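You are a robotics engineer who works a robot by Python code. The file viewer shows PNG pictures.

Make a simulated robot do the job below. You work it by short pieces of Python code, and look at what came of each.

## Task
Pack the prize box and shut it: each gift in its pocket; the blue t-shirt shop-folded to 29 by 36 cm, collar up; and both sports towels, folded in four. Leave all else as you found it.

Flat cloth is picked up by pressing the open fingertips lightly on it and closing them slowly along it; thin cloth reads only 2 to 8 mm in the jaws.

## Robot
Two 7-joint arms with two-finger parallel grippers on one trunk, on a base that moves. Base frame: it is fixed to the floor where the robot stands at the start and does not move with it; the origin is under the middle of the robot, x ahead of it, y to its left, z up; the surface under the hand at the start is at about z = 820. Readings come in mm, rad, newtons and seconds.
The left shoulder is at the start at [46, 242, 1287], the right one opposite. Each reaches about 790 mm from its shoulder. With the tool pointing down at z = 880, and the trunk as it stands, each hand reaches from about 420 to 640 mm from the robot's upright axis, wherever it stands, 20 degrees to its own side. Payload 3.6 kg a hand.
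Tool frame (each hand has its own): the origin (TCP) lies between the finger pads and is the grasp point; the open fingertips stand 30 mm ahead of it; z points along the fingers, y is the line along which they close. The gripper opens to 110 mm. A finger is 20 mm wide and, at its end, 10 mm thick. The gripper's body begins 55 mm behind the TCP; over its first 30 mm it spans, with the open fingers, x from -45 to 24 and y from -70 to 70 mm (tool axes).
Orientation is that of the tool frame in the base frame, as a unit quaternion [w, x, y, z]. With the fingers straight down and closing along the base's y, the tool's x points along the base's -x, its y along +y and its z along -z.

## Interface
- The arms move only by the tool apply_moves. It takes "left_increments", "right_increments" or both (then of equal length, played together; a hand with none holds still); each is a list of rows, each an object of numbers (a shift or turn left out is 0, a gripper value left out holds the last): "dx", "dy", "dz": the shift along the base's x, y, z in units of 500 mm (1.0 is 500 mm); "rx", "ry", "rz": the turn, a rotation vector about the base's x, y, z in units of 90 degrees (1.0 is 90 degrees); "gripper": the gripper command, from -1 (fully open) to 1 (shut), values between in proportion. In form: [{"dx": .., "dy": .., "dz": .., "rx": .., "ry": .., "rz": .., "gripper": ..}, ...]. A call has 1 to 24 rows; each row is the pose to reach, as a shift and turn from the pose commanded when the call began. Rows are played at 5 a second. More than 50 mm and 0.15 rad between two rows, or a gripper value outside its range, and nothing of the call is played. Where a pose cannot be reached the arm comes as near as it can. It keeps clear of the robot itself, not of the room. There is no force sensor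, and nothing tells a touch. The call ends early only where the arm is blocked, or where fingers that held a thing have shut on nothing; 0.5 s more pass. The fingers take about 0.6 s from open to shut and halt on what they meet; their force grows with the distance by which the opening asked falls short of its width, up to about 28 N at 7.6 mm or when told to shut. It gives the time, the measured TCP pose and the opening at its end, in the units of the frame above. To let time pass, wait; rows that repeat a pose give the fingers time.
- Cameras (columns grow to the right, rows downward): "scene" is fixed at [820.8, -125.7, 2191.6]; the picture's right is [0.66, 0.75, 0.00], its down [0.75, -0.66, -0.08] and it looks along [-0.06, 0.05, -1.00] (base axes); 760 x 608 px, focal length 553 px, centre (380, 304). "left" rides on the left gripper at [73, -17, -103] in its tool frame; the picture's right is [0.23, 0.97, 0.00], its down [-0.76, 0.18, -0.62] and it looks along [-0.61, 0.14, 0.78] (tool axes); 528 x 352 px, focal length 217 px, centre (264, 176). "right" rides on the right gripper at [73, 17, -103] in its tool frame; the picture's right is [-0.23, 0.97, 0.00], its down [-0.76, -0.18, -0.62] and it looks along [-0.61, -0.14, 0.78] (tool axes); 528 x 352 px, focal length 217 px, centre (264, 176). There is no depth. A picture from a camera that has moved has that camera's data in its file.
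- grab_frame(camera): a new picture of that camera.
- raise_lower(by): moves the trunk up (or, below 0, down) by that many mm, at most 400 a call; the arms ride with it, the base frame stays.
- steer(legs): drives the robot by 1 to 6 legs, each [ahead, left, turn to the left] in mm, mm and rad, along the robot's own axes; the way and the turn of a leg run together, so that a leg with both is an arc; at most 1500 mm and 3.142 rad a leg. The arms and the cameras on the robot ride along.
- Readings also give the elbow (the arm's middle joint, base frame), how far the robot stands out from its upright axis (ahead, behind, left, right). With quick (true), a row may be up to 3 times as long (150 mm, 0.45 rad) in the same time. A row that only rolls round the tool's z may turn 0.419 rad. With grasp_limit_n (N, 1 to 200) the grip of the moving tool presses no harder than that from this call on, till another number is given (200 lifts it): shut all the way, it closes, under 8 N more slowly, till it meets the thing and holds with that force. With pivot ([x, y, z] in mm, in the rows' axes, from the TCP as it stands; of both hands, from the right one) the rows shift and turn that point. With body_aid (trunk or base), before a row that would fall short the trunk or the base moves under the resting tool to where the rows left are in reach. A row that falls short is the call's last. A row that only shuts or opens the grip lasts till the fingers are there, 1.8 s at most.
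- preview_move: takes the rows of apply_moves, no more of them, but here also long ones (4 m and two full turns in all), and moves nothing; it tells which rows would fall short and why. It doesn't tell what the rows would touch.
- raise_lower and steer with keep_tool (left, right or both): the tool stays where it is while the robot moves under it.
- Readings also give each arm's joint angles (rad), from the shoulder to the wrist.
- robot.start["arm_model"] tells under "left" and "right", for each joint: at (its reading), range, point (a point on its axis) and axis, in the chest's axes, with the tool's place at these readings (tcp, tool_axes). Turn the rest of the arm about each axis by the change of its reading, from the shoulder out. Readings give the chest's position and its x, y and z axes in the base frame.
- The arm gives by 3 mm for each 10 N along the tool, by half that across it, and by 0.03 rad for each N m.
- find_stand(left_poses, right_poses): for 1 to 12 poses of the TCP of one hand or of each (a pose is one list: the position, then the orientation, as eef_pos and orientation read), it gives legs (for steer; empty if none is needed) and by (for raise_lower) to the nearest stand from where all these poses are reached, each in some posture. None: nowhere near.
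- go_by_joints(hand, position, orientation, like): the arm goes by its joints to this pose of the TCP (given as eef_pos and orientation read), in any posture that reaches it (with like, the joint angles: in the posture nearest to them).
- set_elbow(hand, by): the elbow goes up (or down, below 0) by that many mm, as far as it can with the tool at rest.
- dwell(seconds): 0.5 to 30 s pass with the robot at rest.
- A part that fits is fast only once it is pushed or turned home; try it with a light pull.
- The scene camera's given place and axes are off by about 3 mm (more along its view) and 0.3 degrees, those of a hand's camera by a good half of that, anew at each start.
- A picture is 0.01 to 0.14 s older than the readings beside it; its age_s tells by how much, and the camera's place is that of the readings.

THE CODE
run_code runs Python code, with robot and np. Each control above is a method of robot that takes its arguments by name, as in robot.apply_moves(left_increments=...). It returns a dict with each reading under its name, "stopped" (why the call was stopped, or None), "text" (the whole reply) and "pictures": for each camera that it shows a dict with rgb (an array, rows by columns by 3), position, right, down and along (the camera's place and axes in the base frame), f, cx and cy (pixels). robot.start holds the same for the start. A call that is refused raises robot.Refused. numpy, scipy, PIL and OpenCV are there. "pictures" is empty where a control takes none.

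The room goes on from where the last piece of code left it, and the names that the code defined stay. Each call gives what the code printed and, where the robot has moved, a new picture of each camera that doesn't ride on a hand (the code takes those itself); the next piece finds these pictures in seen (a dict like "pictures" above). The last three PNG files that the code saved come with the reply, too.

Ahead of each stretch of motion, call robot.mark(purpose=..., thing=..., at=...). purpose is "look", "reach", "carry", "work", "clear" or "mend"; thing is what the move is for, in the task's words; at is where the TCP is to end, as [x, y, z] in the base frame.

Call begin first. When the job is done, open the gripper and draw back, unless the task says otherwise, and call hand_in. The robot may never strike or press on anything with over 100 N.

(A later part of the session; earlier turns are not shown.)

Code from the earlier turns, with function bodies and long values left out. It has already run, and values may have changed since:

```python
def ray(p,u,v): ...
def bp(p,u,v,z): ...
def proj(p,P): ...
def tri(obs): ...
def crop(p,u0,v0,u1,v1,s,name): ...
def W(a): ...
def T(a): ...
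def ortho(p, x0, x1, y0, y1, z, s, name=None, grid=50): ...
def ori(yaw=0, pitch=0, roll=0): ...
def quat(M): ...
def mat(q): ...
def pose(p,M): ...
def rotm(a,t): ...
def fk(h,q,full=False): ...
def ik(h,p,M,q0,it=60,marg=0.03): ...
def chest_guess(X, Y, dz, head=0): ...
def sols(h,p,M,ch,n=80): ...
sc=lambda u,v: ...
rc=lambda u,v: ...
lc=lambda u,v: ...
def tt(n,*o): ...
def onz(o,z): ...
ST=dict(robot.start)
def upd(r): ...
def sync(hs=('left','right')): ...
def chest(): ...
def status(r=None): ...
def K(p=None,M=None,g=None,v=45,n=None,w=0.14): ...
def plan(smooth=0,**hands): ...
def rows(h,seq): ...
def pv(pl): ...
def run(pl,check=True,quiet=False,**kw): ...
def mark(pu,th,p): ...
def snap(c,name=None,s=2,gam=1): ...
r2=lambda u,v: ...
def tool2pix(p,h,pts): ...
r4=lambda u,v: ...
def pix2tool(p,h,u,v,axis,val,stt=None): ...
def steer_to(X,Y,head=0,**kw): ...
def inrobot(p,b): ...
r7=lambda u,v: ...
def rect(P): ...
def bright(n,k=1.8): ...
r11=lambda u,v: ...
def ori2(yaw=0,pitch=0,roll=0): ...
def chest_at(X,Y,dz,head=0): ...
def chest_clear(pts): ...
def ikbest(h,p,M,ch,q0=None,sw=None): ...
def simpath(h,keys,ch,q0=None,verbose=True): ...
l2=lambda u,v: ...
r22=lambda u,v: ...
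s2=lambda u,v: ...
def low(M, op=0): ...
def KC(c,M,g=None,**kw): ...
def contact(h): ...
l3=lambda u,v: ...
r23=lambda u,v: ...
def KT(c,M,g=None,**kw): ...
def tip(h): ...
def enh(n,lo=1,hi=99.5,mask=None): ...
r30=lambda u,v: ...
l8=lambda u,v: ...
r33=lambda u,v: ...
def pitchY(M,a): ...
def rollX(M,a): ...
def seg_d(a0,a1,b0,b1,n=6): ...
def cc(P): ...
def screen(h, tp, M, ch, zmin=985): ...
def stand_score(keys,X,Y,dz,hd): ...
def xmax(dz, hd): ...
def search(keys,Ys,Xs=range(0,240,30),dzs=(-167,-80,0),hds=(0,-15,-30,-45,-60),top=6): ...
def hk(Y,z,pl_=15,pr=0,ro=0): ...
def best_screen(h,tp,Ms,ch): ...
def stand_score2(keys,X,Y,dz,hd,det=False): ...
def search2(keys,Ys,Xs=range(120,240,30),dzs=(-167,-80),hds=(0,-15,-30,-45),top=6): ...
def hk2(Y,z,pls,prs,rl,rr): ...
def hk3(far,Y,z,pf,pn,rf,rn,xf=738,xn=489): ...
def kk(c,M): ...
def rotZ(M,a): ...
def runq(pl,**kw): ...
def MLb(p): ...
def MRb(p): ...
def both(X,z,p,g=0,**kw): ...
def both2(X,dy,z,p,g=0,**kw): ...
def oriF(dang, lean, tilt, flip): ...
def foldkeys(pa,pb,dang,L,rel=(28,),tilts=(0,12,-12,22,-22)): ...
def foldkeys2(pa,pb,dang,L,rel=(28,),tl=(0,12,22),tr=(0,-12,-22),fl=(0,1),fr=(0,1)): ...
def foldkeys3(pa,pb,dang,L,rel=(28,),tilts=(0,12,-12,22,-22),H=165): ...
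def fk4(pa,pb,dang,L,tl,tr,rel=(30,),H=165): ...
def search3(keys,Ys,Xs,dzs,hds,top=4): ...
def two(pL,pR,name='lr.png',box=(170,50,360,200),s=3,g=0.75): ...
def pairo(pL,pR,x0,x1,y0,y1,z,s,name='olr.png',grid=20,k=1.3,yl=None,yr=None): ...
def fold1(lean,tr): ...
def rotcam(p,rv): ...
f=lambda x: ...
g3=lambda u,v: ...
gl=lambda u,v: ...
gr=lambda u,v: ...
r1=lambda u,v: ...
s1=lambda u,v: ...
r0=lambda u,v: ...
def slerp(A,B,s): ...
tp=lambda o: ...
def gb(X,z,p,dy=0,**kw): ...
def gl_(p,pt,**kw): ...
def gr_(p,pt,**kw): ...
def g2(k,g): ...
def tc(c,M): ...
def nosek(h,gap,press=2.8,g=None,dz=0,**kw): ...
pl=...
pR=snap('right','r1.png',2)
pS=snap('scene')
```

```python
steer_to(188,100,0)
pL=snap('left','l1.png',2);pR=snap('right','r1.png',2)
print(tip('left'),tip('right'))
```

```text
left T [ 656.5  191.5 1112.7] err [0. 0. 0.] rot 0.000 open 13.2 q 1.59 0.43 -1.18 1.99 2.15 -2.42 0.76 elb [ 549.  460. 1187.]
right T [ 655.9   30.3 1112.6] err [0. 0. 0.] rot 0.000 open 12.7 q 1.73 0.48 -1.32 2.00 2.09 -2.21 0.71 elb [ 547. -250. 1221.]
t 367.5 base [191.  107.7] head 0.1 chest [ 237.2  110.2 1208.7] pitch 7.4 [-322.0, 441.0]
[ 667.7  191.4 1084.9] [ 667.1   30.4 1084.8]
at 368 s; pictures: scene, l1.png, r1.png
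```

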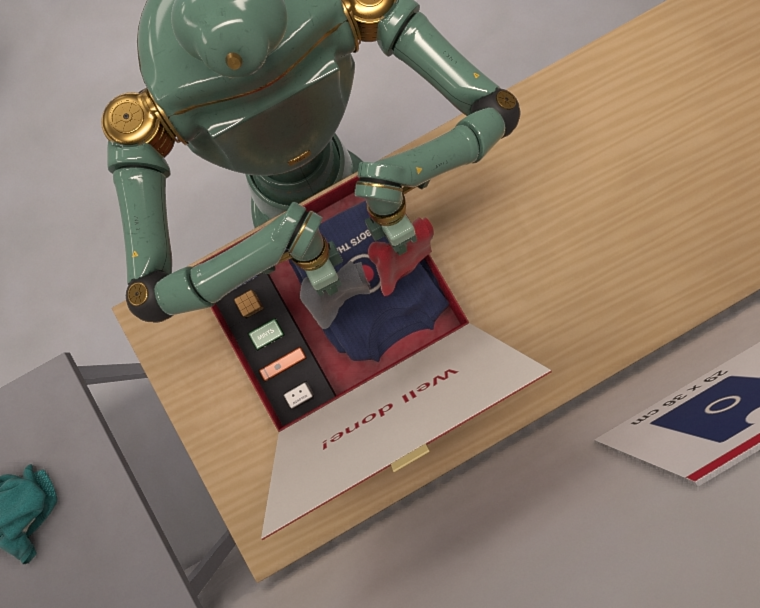

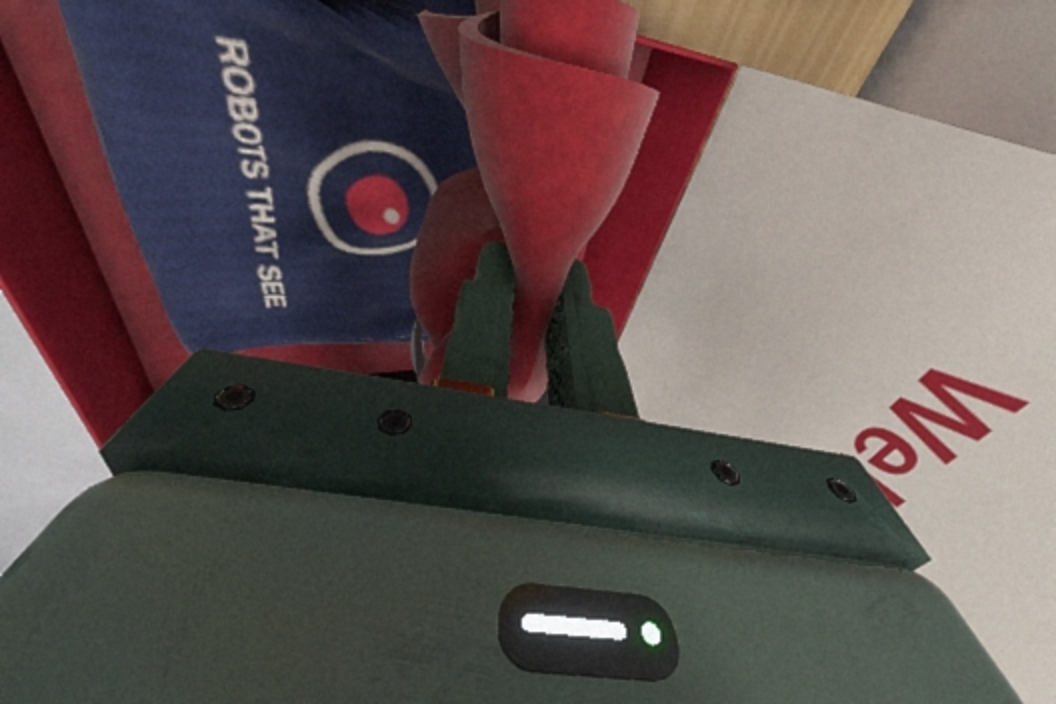

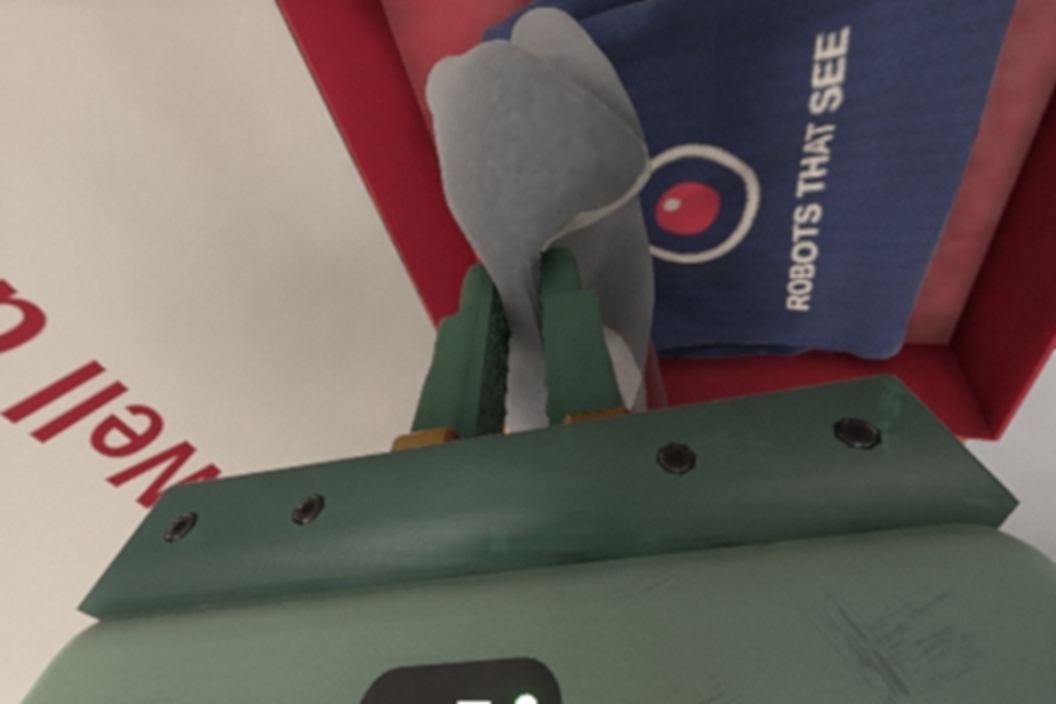

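```python
pS=snap('scene');crop(pS,280,190,460,360,6,'c.png');bright('c.png',1.4)
ortho(pS,560,800,-100,300,1050,3,'o.png',20)
for uv in [(208,7),(240,0),(215,95),(206,130)]:
    print('L',uv,[onz((pL,)+uv,z).round() for z in (930,960,990,1020)])
```

```text
L (208, 7) [array([656., 249., 930.]), array([650., 250., 960.]), array([644., 252., 990.]), array([ 639.,  254., 1020.])]
L (240, 0) [array([688., 261., 930.]), array([678., 261., 960.]), array([669., 262., 990.]), array([ 660.,  262., 1020.])]
L (215, 95) [array([670., 162., 930.]), array([663., 173., 960.]), array([656., 184., 990.]), array([ 648.,  195., 1020.])]
L (206, 130) [array([662., 112., 930.]), array([656., 128., 960.]), array([649., 145., 990.]), array([ 643.,  162., 1020.])]
at 370 s; pictures: c.png, o.png
```

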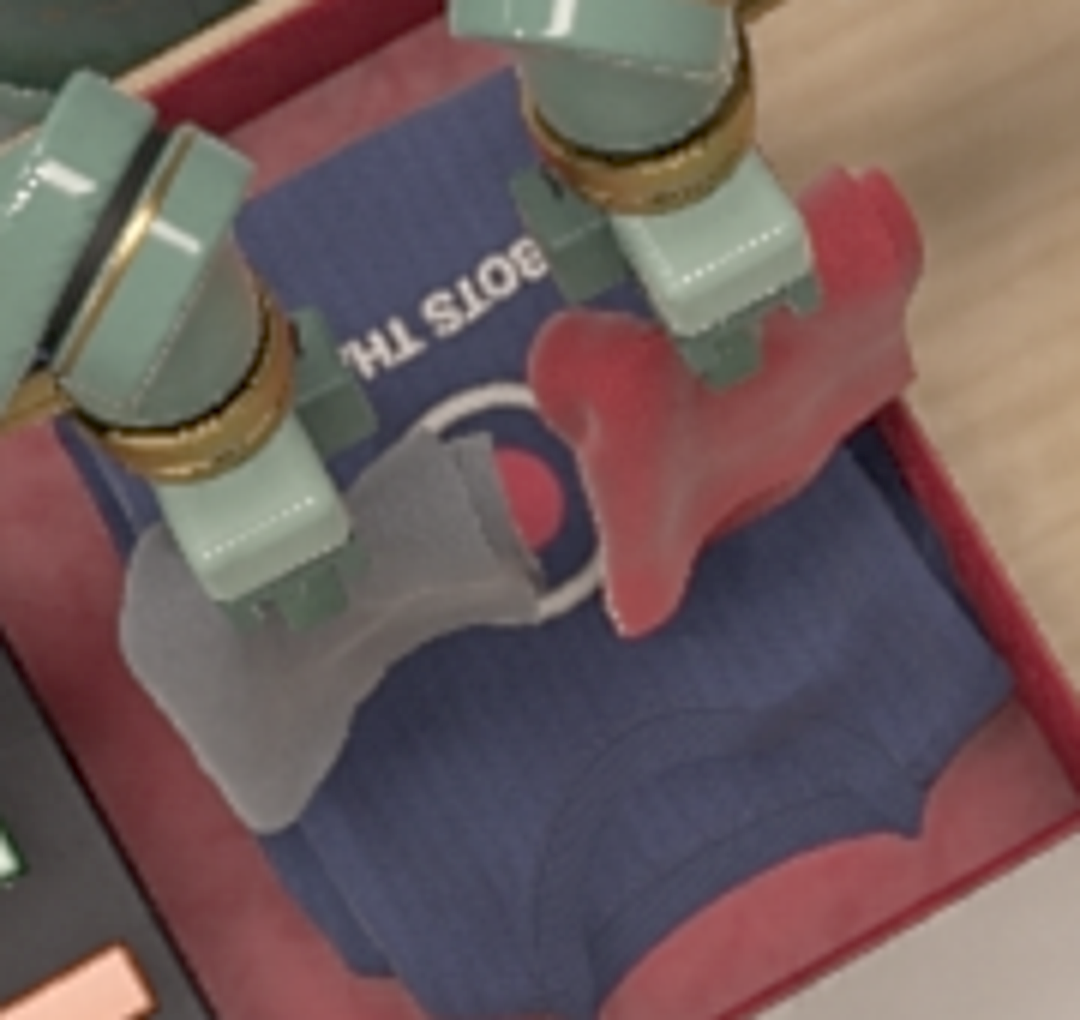

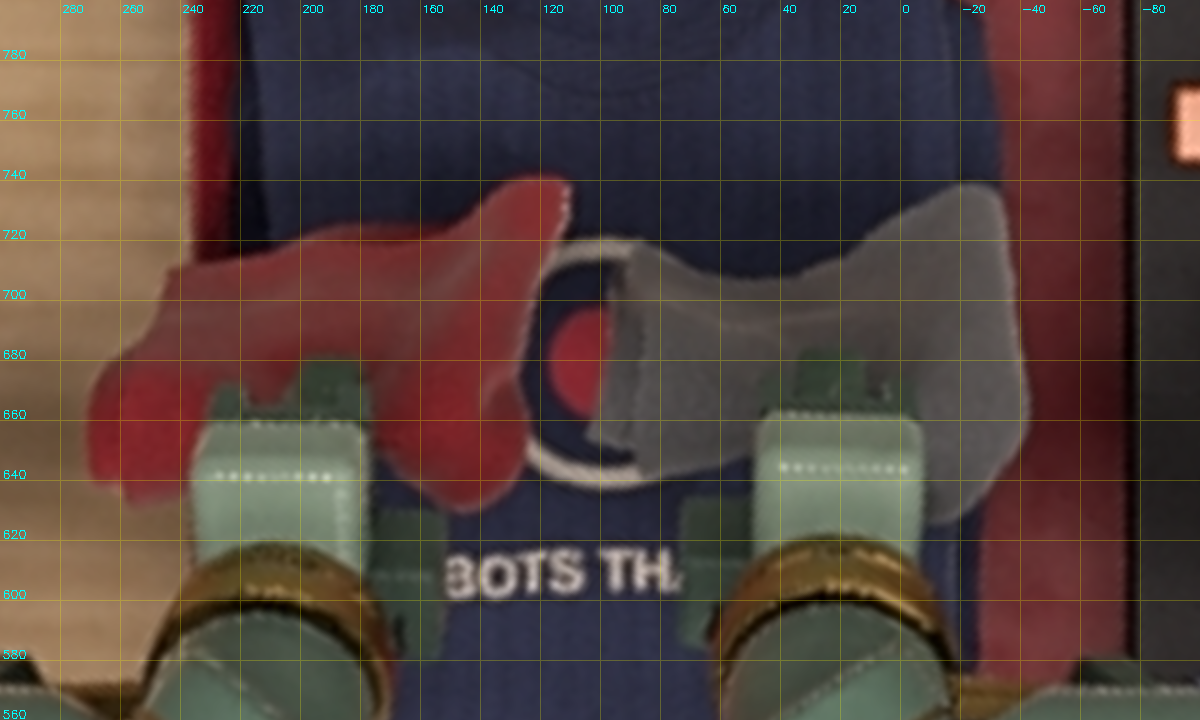

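```python
YL,YR=174,13
def two_k(pts,g=0):
    return dict(left=[KT((x,YL,z),ori(-90,p,0),g if gg is None else gg,**kw) for x,z,p,gg,kw in pts],right=[KT((x,YR,z),ori(89,p,0),g if gg is None else gg,**kw) for x,z,p,gg,kw in pts])
pl=plan(smooth=1,**two_k([(698,1030,28,None,dict(v=22)),(690,992,33,None,dict(v=18)),(665,968,36,None,dict(v=16)),(635,940,36,None,dict(v=16))]))
runq(pl)
pL=snap('left','l1.png',2);pR=snap('right','r1.png',2);pS=snap('scene');crop(pS,280,190,460,360,5,'c.png');bright('c.png',1.4)
```

```text
left T [617.1 173.3 964.4] err [-0.3 -0.7  0.1] rot 0.002 open 13.2 q 1.09 0.42 -1.32 2.22 1.34 -2.38 0.78 elb [ 501.  453. 1043.]
right T [617.4  12.5 964.4] err [ 0.  -0.5  0.1] rot 0.002 open 12.7 q 1.26 0.57 -1.47 2.29 1.32 -2.17 0.79 elb [ 510. -276. 1091.]
t 373.1 base [191.  107.9] head 0.1 chest [ 236.9  109.5 1209.7] pitch 7.4 [-322.0, 441.0]
at 374 s; pictures: scene, l1.png, r1.png, c.png
```

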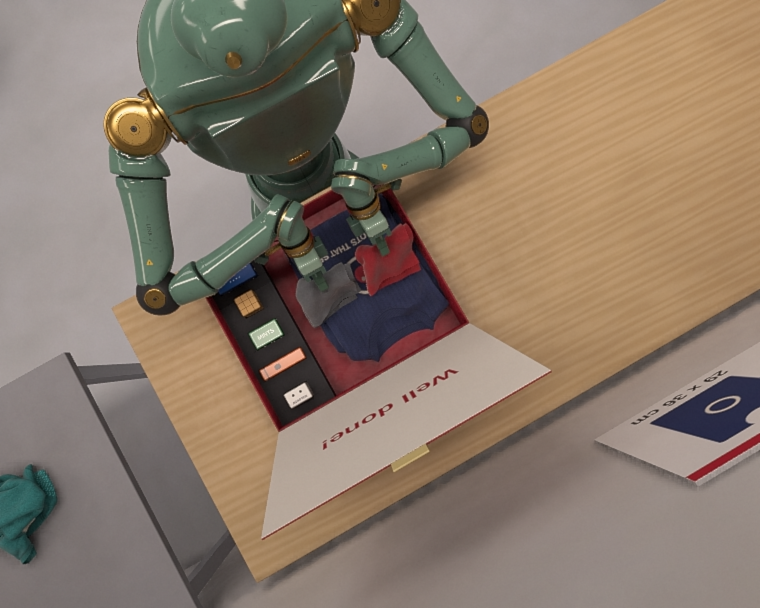

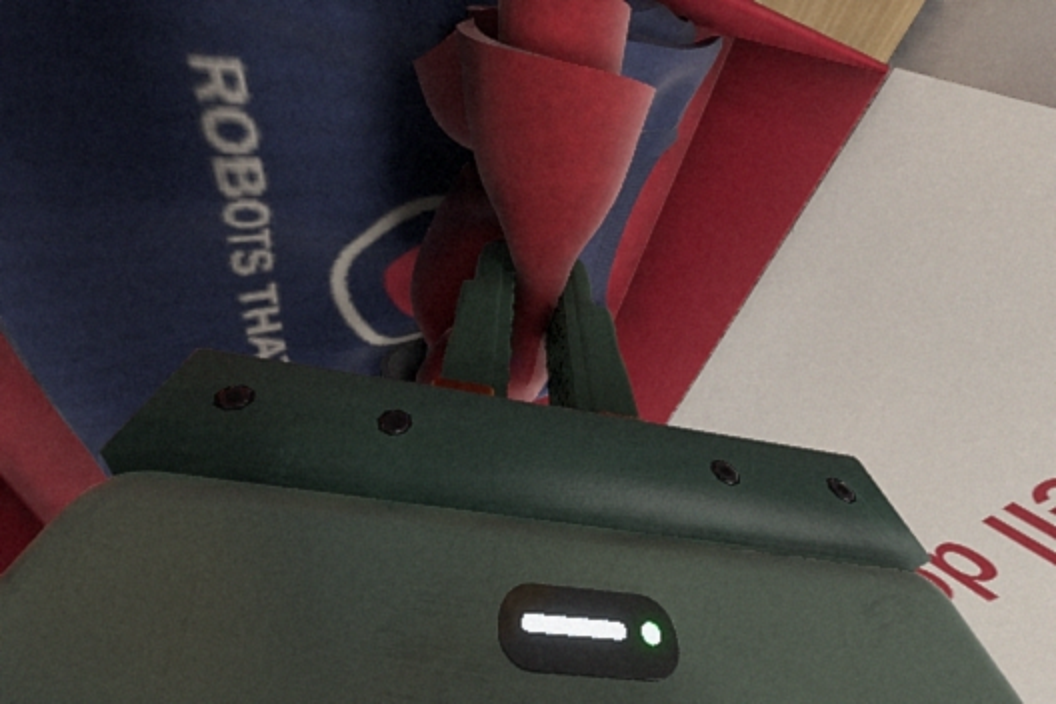

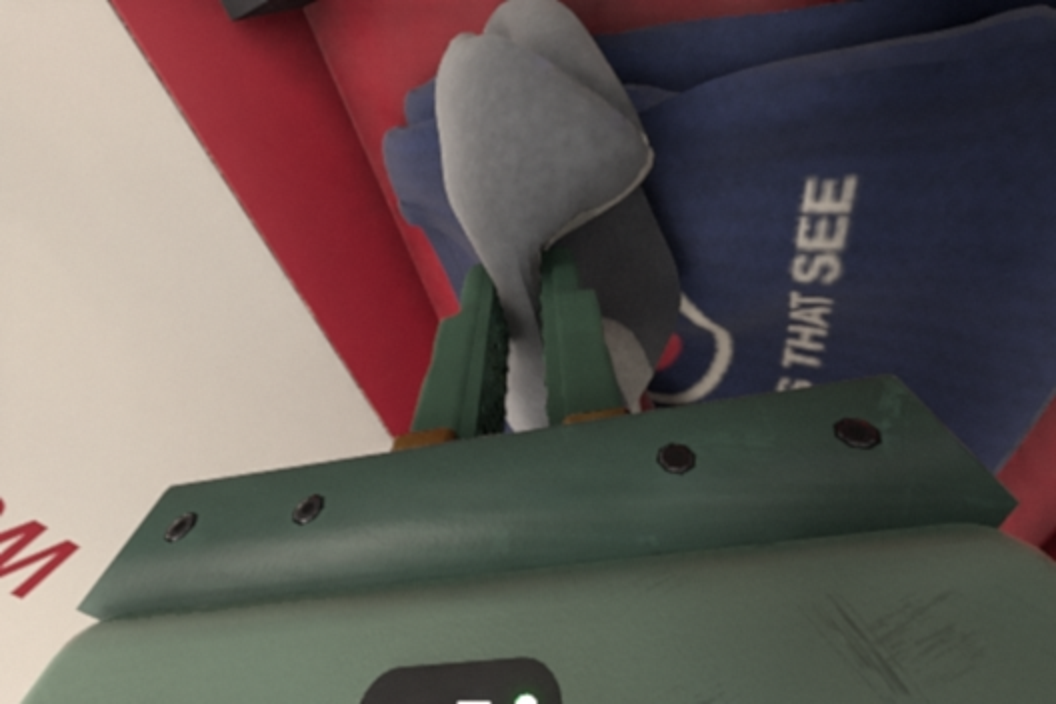

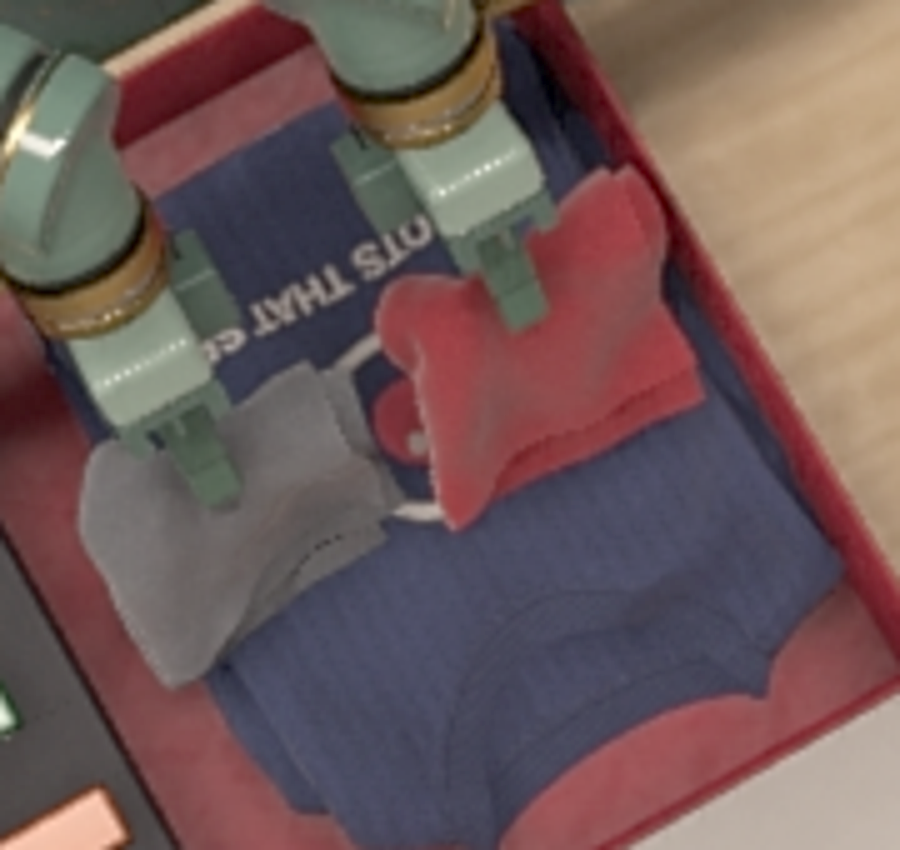

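```python
for uv in [(207,31),(232,72),(235,4),(206,140)]:
    print('L',uv,[onz((pL,)+uv,z).round() for z in (850,870,890,910)])
for uv in [(340,150),(262,0),(325,195),(312,60)]:
    print('R',uv,[onz((pR,)+uv,z).round() for z in (850,870,890,910)])
ortho(pS,540,800,-100,300,865,3,'o.png',20);bright('o.png',1.4)
crop(pL,170,0,340,200,5,'c.png');bright('c.png',1.8)
```

```text
L (207, 31) [array([632., 220., 850.]), array([623., 222., 870.]), array([613., 225., 890.]), array([604., 228., 910.])]
L (232, 72) [array([659., 190., 850.]), array([647., 196., 870.]), array([635., 202., 890.]), array([623., 208., 910.])]
L (235, 4) [array([654., 241., 850.]), array([643., 241., 870.]), array([631., 242., 890.]), array([619., 242., 910.])]
L (206, 140) [array([638., 119., 850.]), array([628., 133., 870.]), array([618., 146., 890.]), array([608., 160., 910.])]
R (340, 150) [array([619.,  78., 850.]), array([610.,  63., 870.]), array([602.,  48., 890.]), array([594.,  34., 910.])]
R (262, 0) [array([679., -62., 850.]), array([664., -62., 870.]), array([650., -61., 890.]), array([635., -61., 910.])]
R (325, 195) [array([641., 154., 850.]), array([631., 131., 870.]), array([620., 108., 890.]), array([609.,  85., 910.])]
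R (312, 60) [array([640., -12., 850.]), array([629., -17., 870.]), array([619., -22., 890.]), array([608., -27., 910.])]
at 374 s; pictures: o.png, c.png
```

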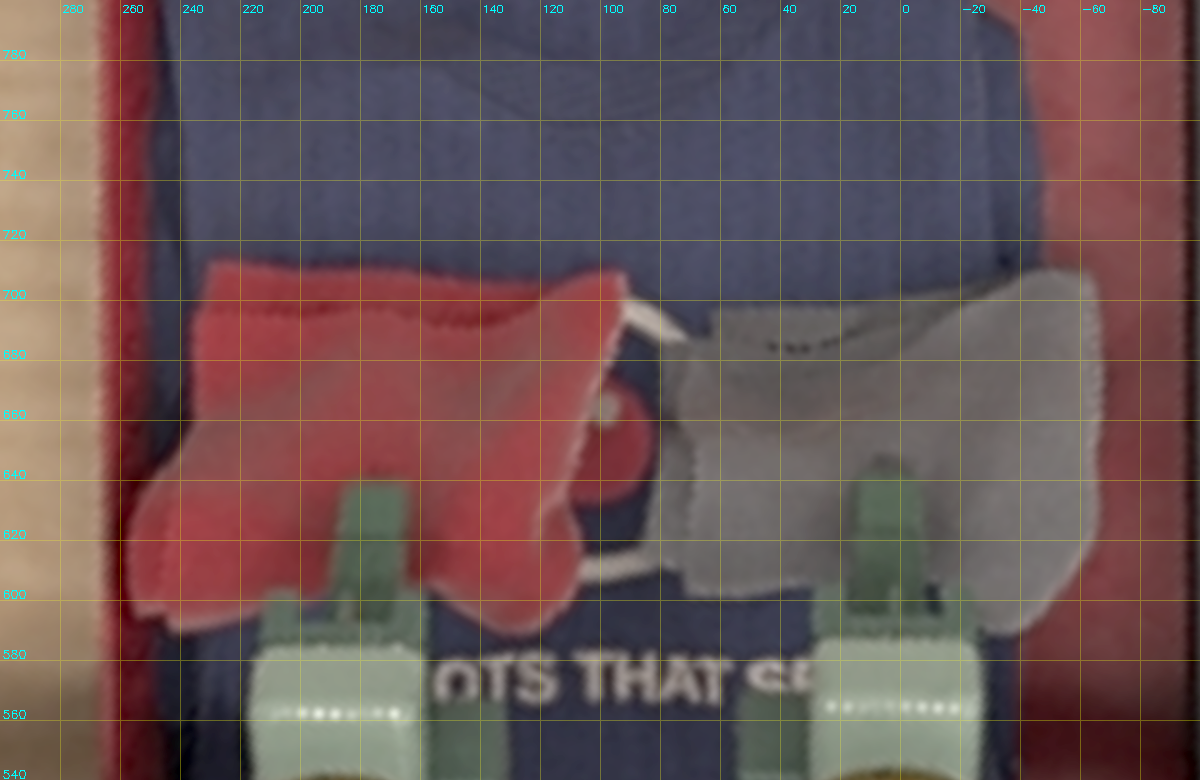

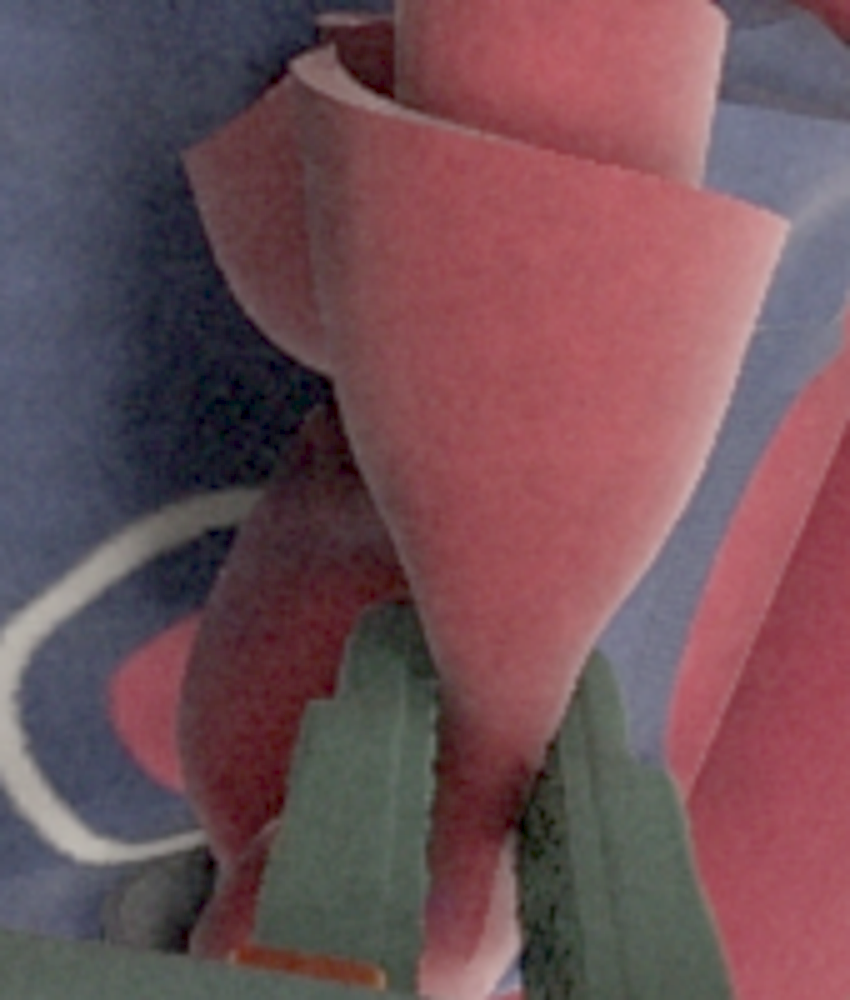

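```python
runq(plan(**two_k([(590,940,34,None,dict(v=12))])))
pL=snap('left','l1.png',2);pR=snap('right','r1.png',2);pS=snap('scene');ortho(pS,500,780,-100,300,865,3,'o.png',20);bright('o.png',1.4)
print([onz((pL,207,31),z).round() for z in (850,870,890,910)])
```

```text
left T [573.7 172.7 965.4] err [ 0.4 -1.3  0.5] rot 0.006 open 13.2 q 1.16 0.41 -1.43 2.34 1.53 -2.52 1.06 elb [ 512.  450. 1058.]
right T [573.4  12.7 965.3] err [ 0.2 -0.3  0.4] rot 0.004 open 12.7 q 1.27 0.56 -1.52 2.42 1.45 -2.32 1.00 elb [ 513. -272. 1092.]
t 375.5 base [190.9 107.9] head 0.1 chest [ 237.   109.9 1208.8] pitch 7.4 [-322.0, 441.0]
[array([585., 219., 850.]), array([576., 222., 870.]), array([568., 224., 890.]), array([559., 227., 910.])]
at 377 s; pictures: scene, l1.png, r1.png, o.png
```

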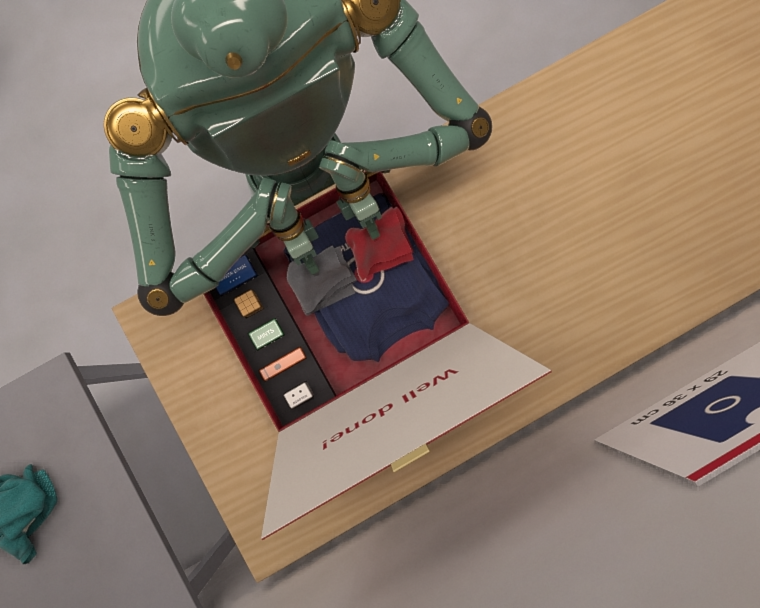

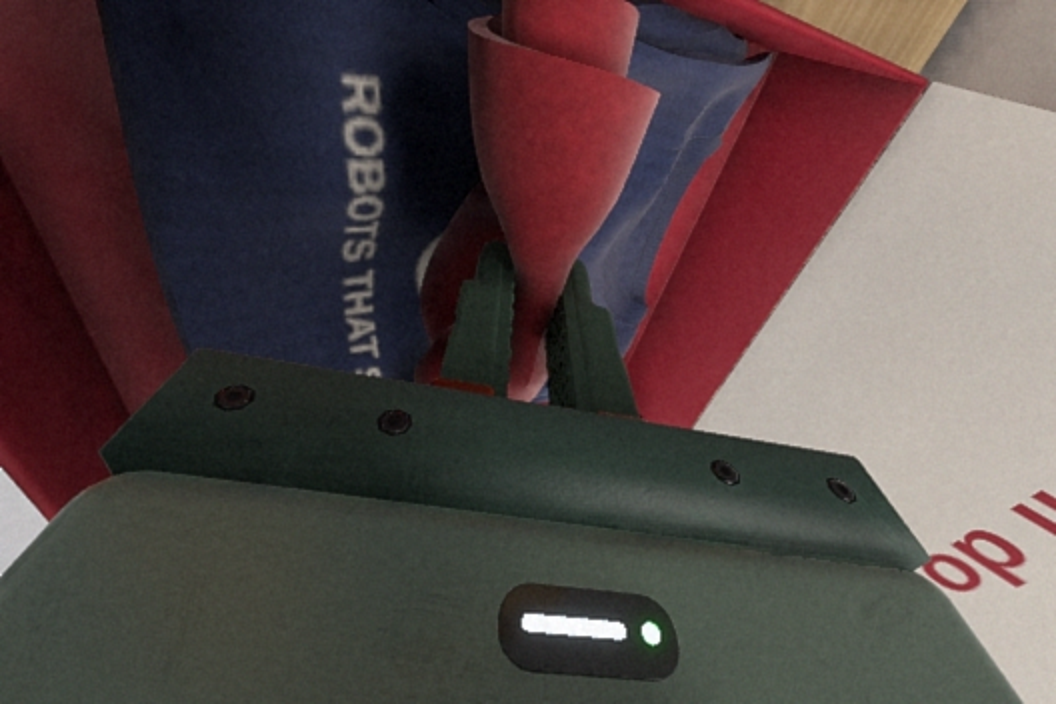

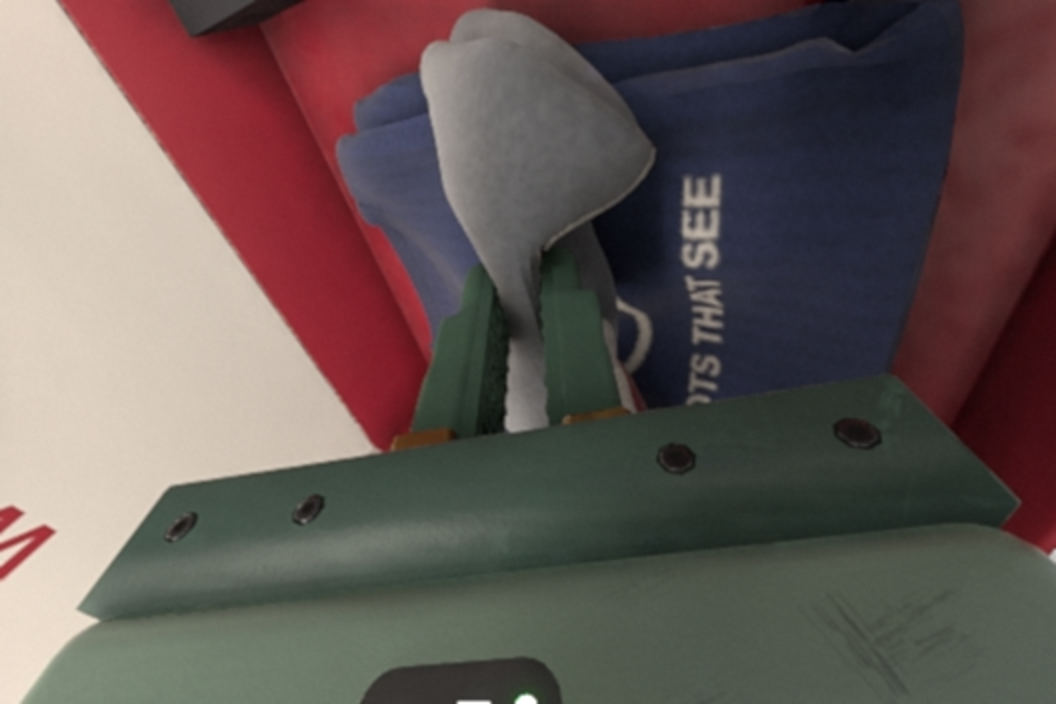

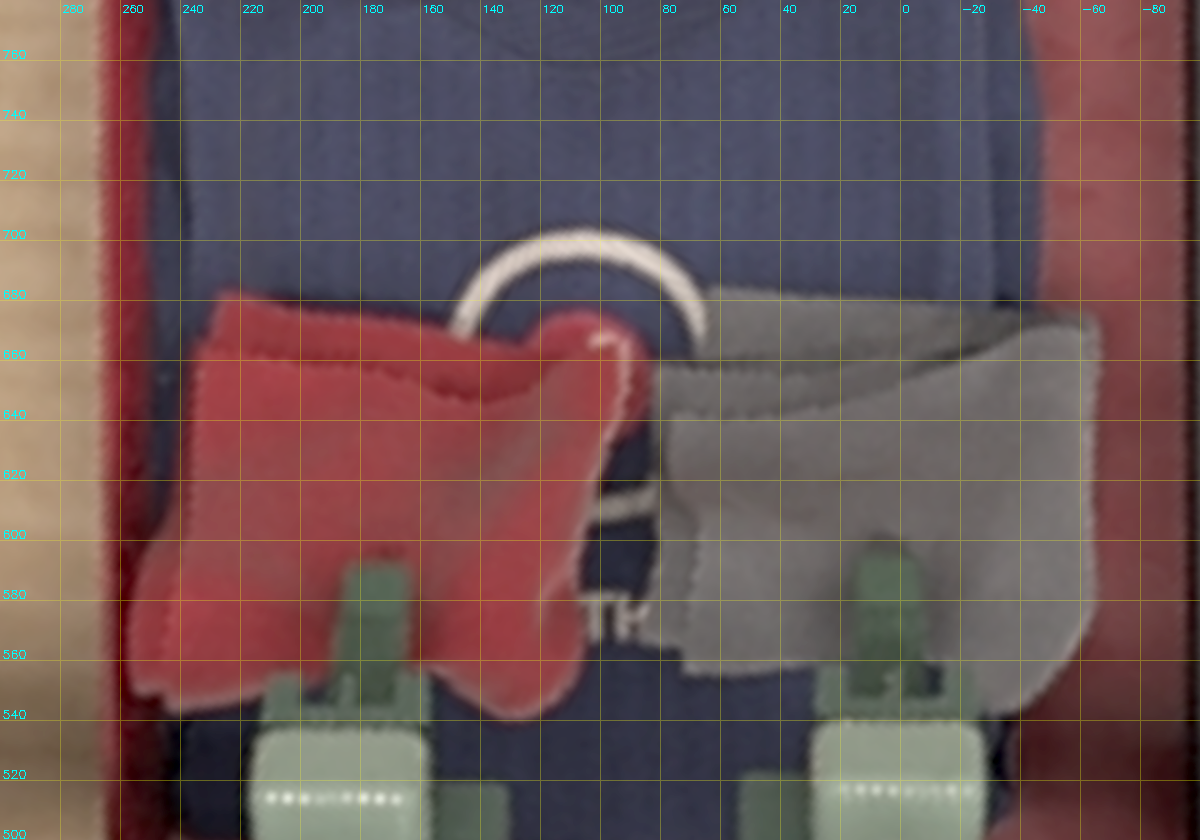

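```python
pl=plan(smooth=1,left=[KT((570,YL,905),ori(-90,26,0),0,v=12),KT((563,YL,872),ori(-90,17,0),0,v=9)],right=[KT((577,YR,905),ori(89,26,0),0,v=12),KT((574,YR,873),ori(89,17,0),0,v=9)])
runq(pl)
pL=snap('left','l1.png',2);pR=snap('right','r1.png',2);pS=snap('scene');ortho(pS,480,760,-100,300,865,3,'o.png',20);bright('o.png',1.4)
```

```text
left T [553.7 172.5 901.7] err [-0.5 -1.5  1. ] rot 0.003 open 13.2 q 1.03 0.43 -1.38 2.20 1.54 -2.31 0.83 elb [ 491.  457. 1028.]
right T [565.3  12.2 902. ] err [ 0.1 -0.8  0.3] rot 0.004 open 12.7 q 1.16 0.57 -1.48 2.24 1.50 -2.09 0.74 elb [ 497. -276. 1067.]
t 378.7 base [190.9 107.9] head 0.1 chest [ 236.9  109.7 1208.8] pitch 7.4 [-322.0, 441.0]
at 379 s; pictures: scene, l1.png, r1.png, o.png
```

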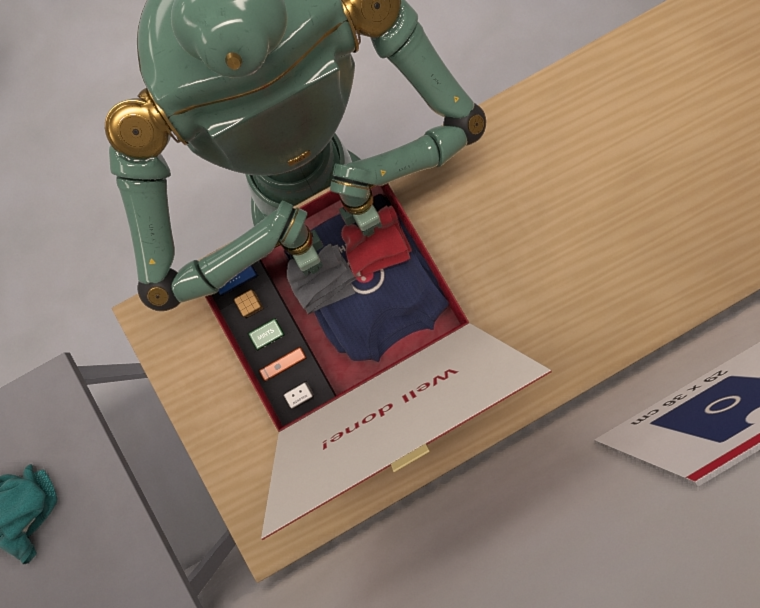

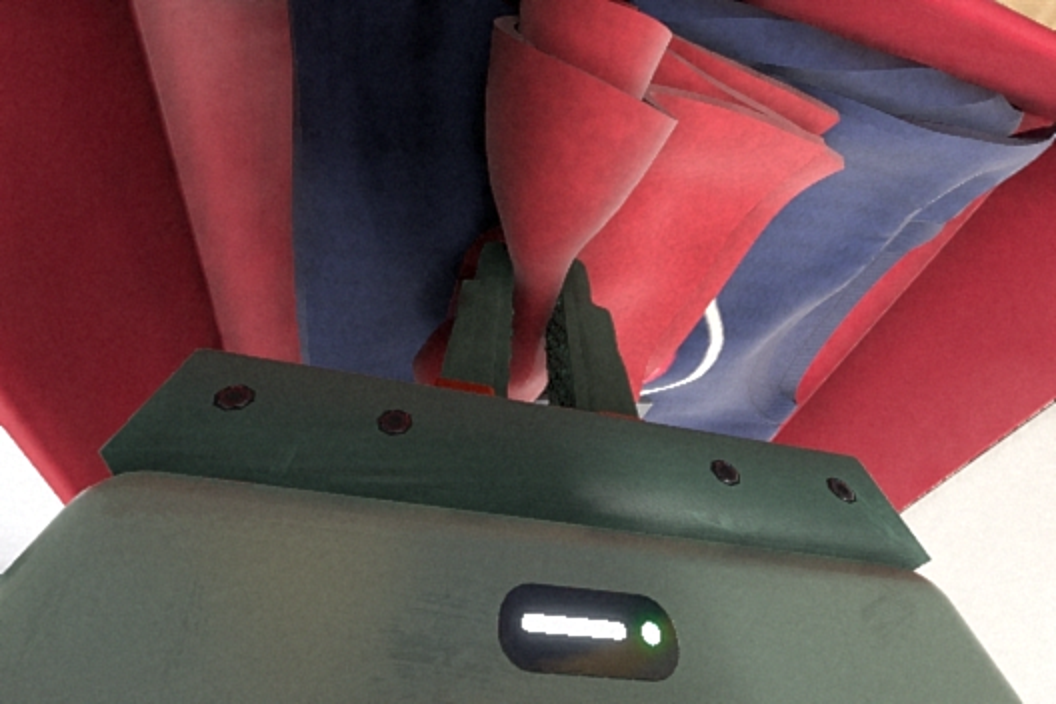

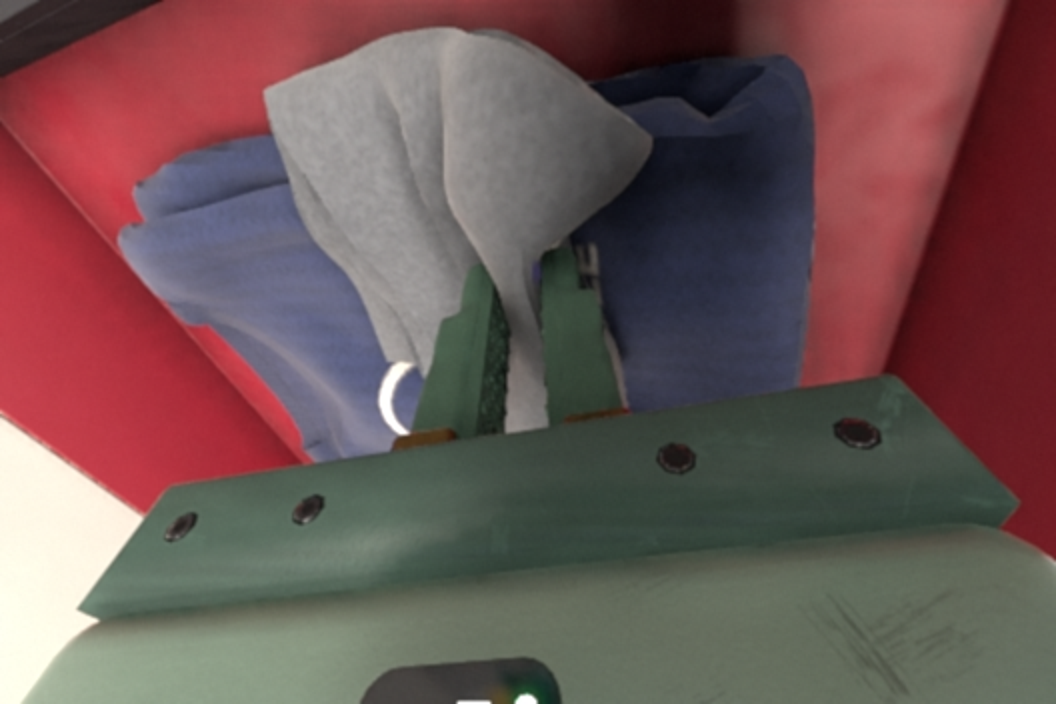

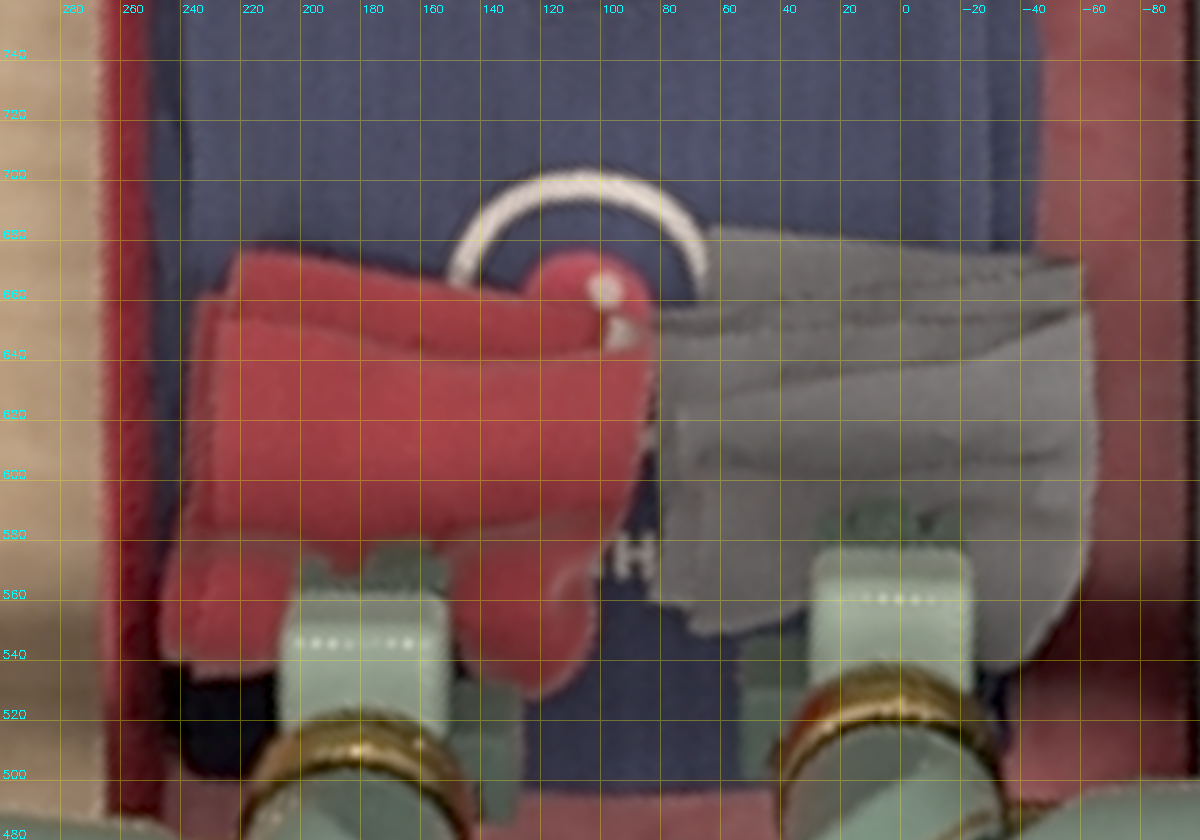

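```python
mark('mend','grey sports towel',(570,13,900))
runq(plan(smooth=1,right=[KT((585,YR,915),ori(89,28,0),0,v=16),KT((620,YR,952),ori(89,44,0),0,v=16)]))
pR=snap('right','r1.png',2);pS=snap('scene');ortho(pS,480,760,-100,300,865,3,'o.png',20);bright('o.png',1.4)
```

```text
left T [553.9 172.8 901.9] err [-0.3 -1.2  1.2] rot 0.004 open 13.2 q 1.03 0.43 -1.38 2.20 1.55 -2.31 0.83 elb [ 491.  457. 1028.]
right T [598.9  12.  974. ] err [-0.3 -1.   0.4] rot 0.009 open 12.7 q 1.24 0.56 -1.54 2.41 1.24 -2.32 0.95 elb [ 509. -274. 1084.]
t 380.4 base [190.9 107.9] head 0.1 chest [ 237.1  110.  1208.3] pitch 7.4 [-322.0, 441.0]
at 381 s; pictures: scene, r1.png, o.png
```

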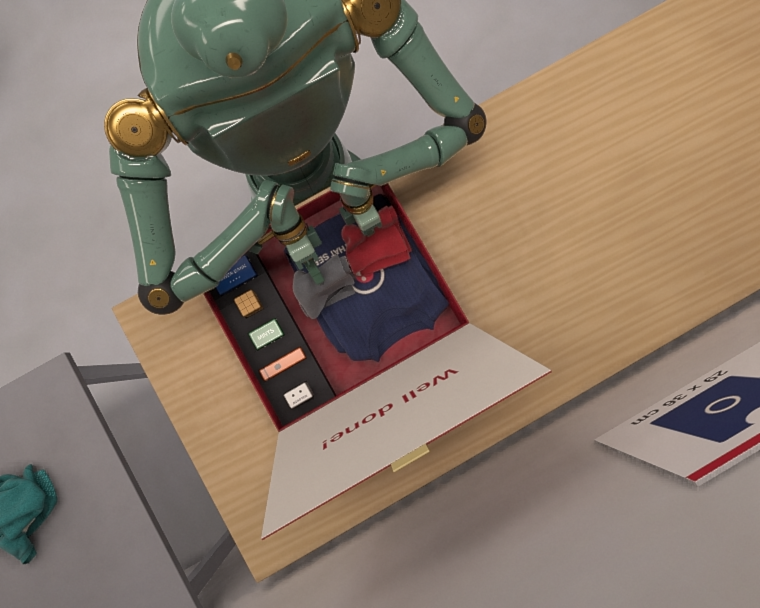

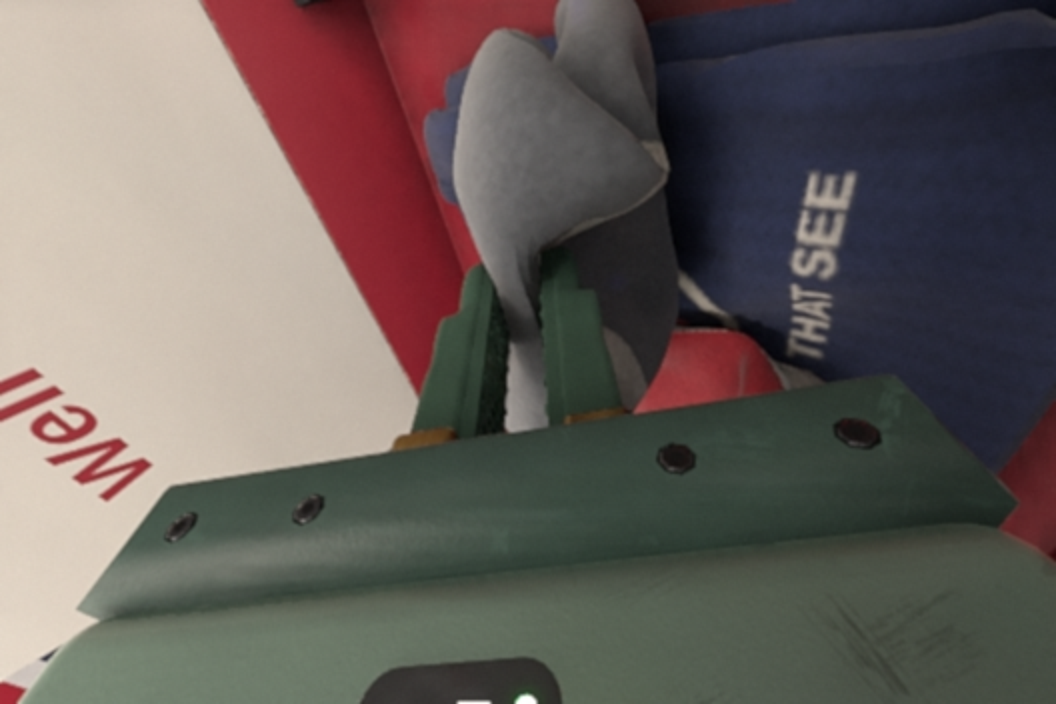

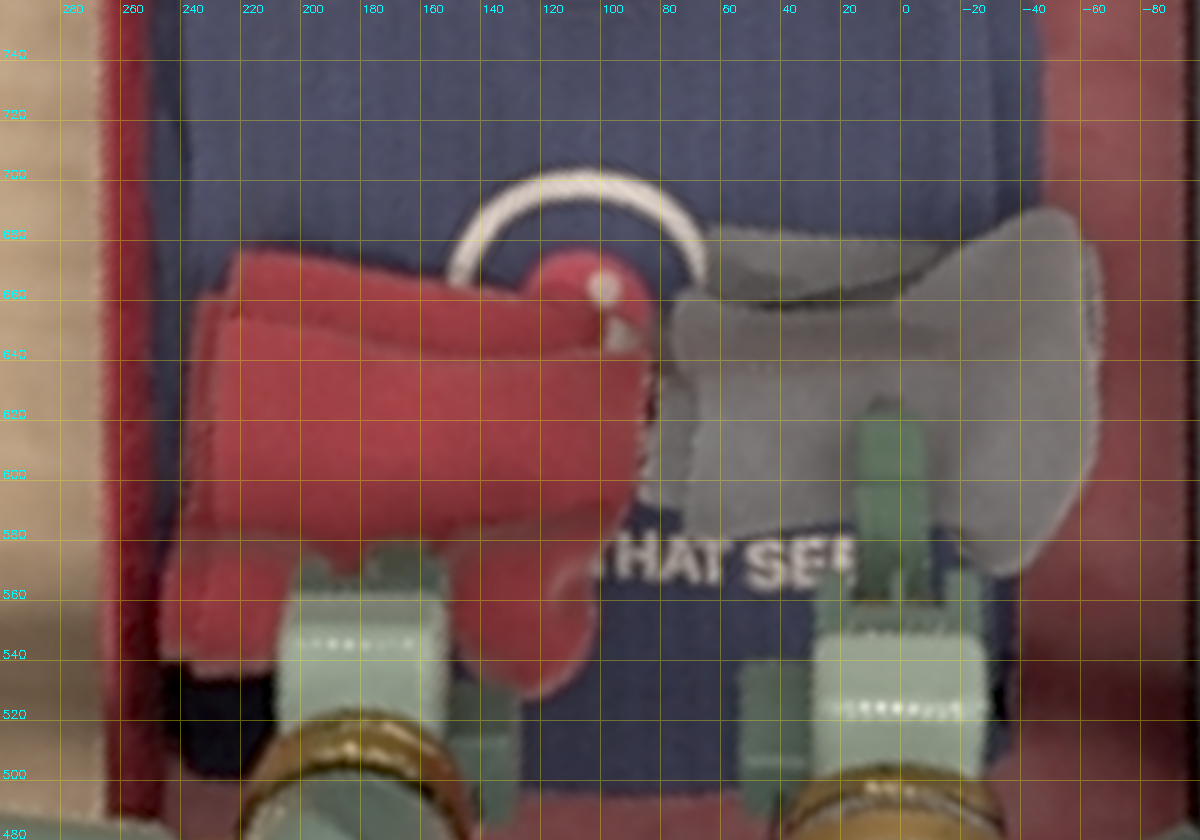

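```python
runq(plan(smooth=1,right=[KT((642,YR,948),ori(89,44,0),0,v=12),KT((640,YR,933),ori(89,43,0),0,v=10),KT((621,YR,924),ori(89,40,0),0,v=11),KT((600,YR,902),ori(89,33,0),0,v=11),KT((588,YR,880),ori(89,25,0),0,v=10),KT((586,YR,870),ori(89,20,0),0,v=8)]))
pR=snap('right','r1.png',2);pS=snap('scene');ortho(pS,480,760,-100,300,865,3,'o.png',20);bright('o.png',1.4)
```

```text
left T [553.8 172.6 901.9] err [-0.4 -1.4  1.2] rot 0.004 open 13.2 q 1.03 0.43 -1.38 2.20 1.55 -2.31 0.83 elb [ 491.  457. 1028.]
right T [575.3  12.4 899.2] err [-0.5 -0.6  1. ] rot 0.008 open 12.7 q 1.17 0.58 -1.50 2.23 1.41 -2.05 0.72 elb [ 497. -277. 1067.]
t 384.4 base [191.  107.9] head 0.1 chest [ 236.9  109.9 1208.4] pitch 7.4 [-322.0, 441.0]
at 385 s; pictures: scene, r1.png, o.png
```

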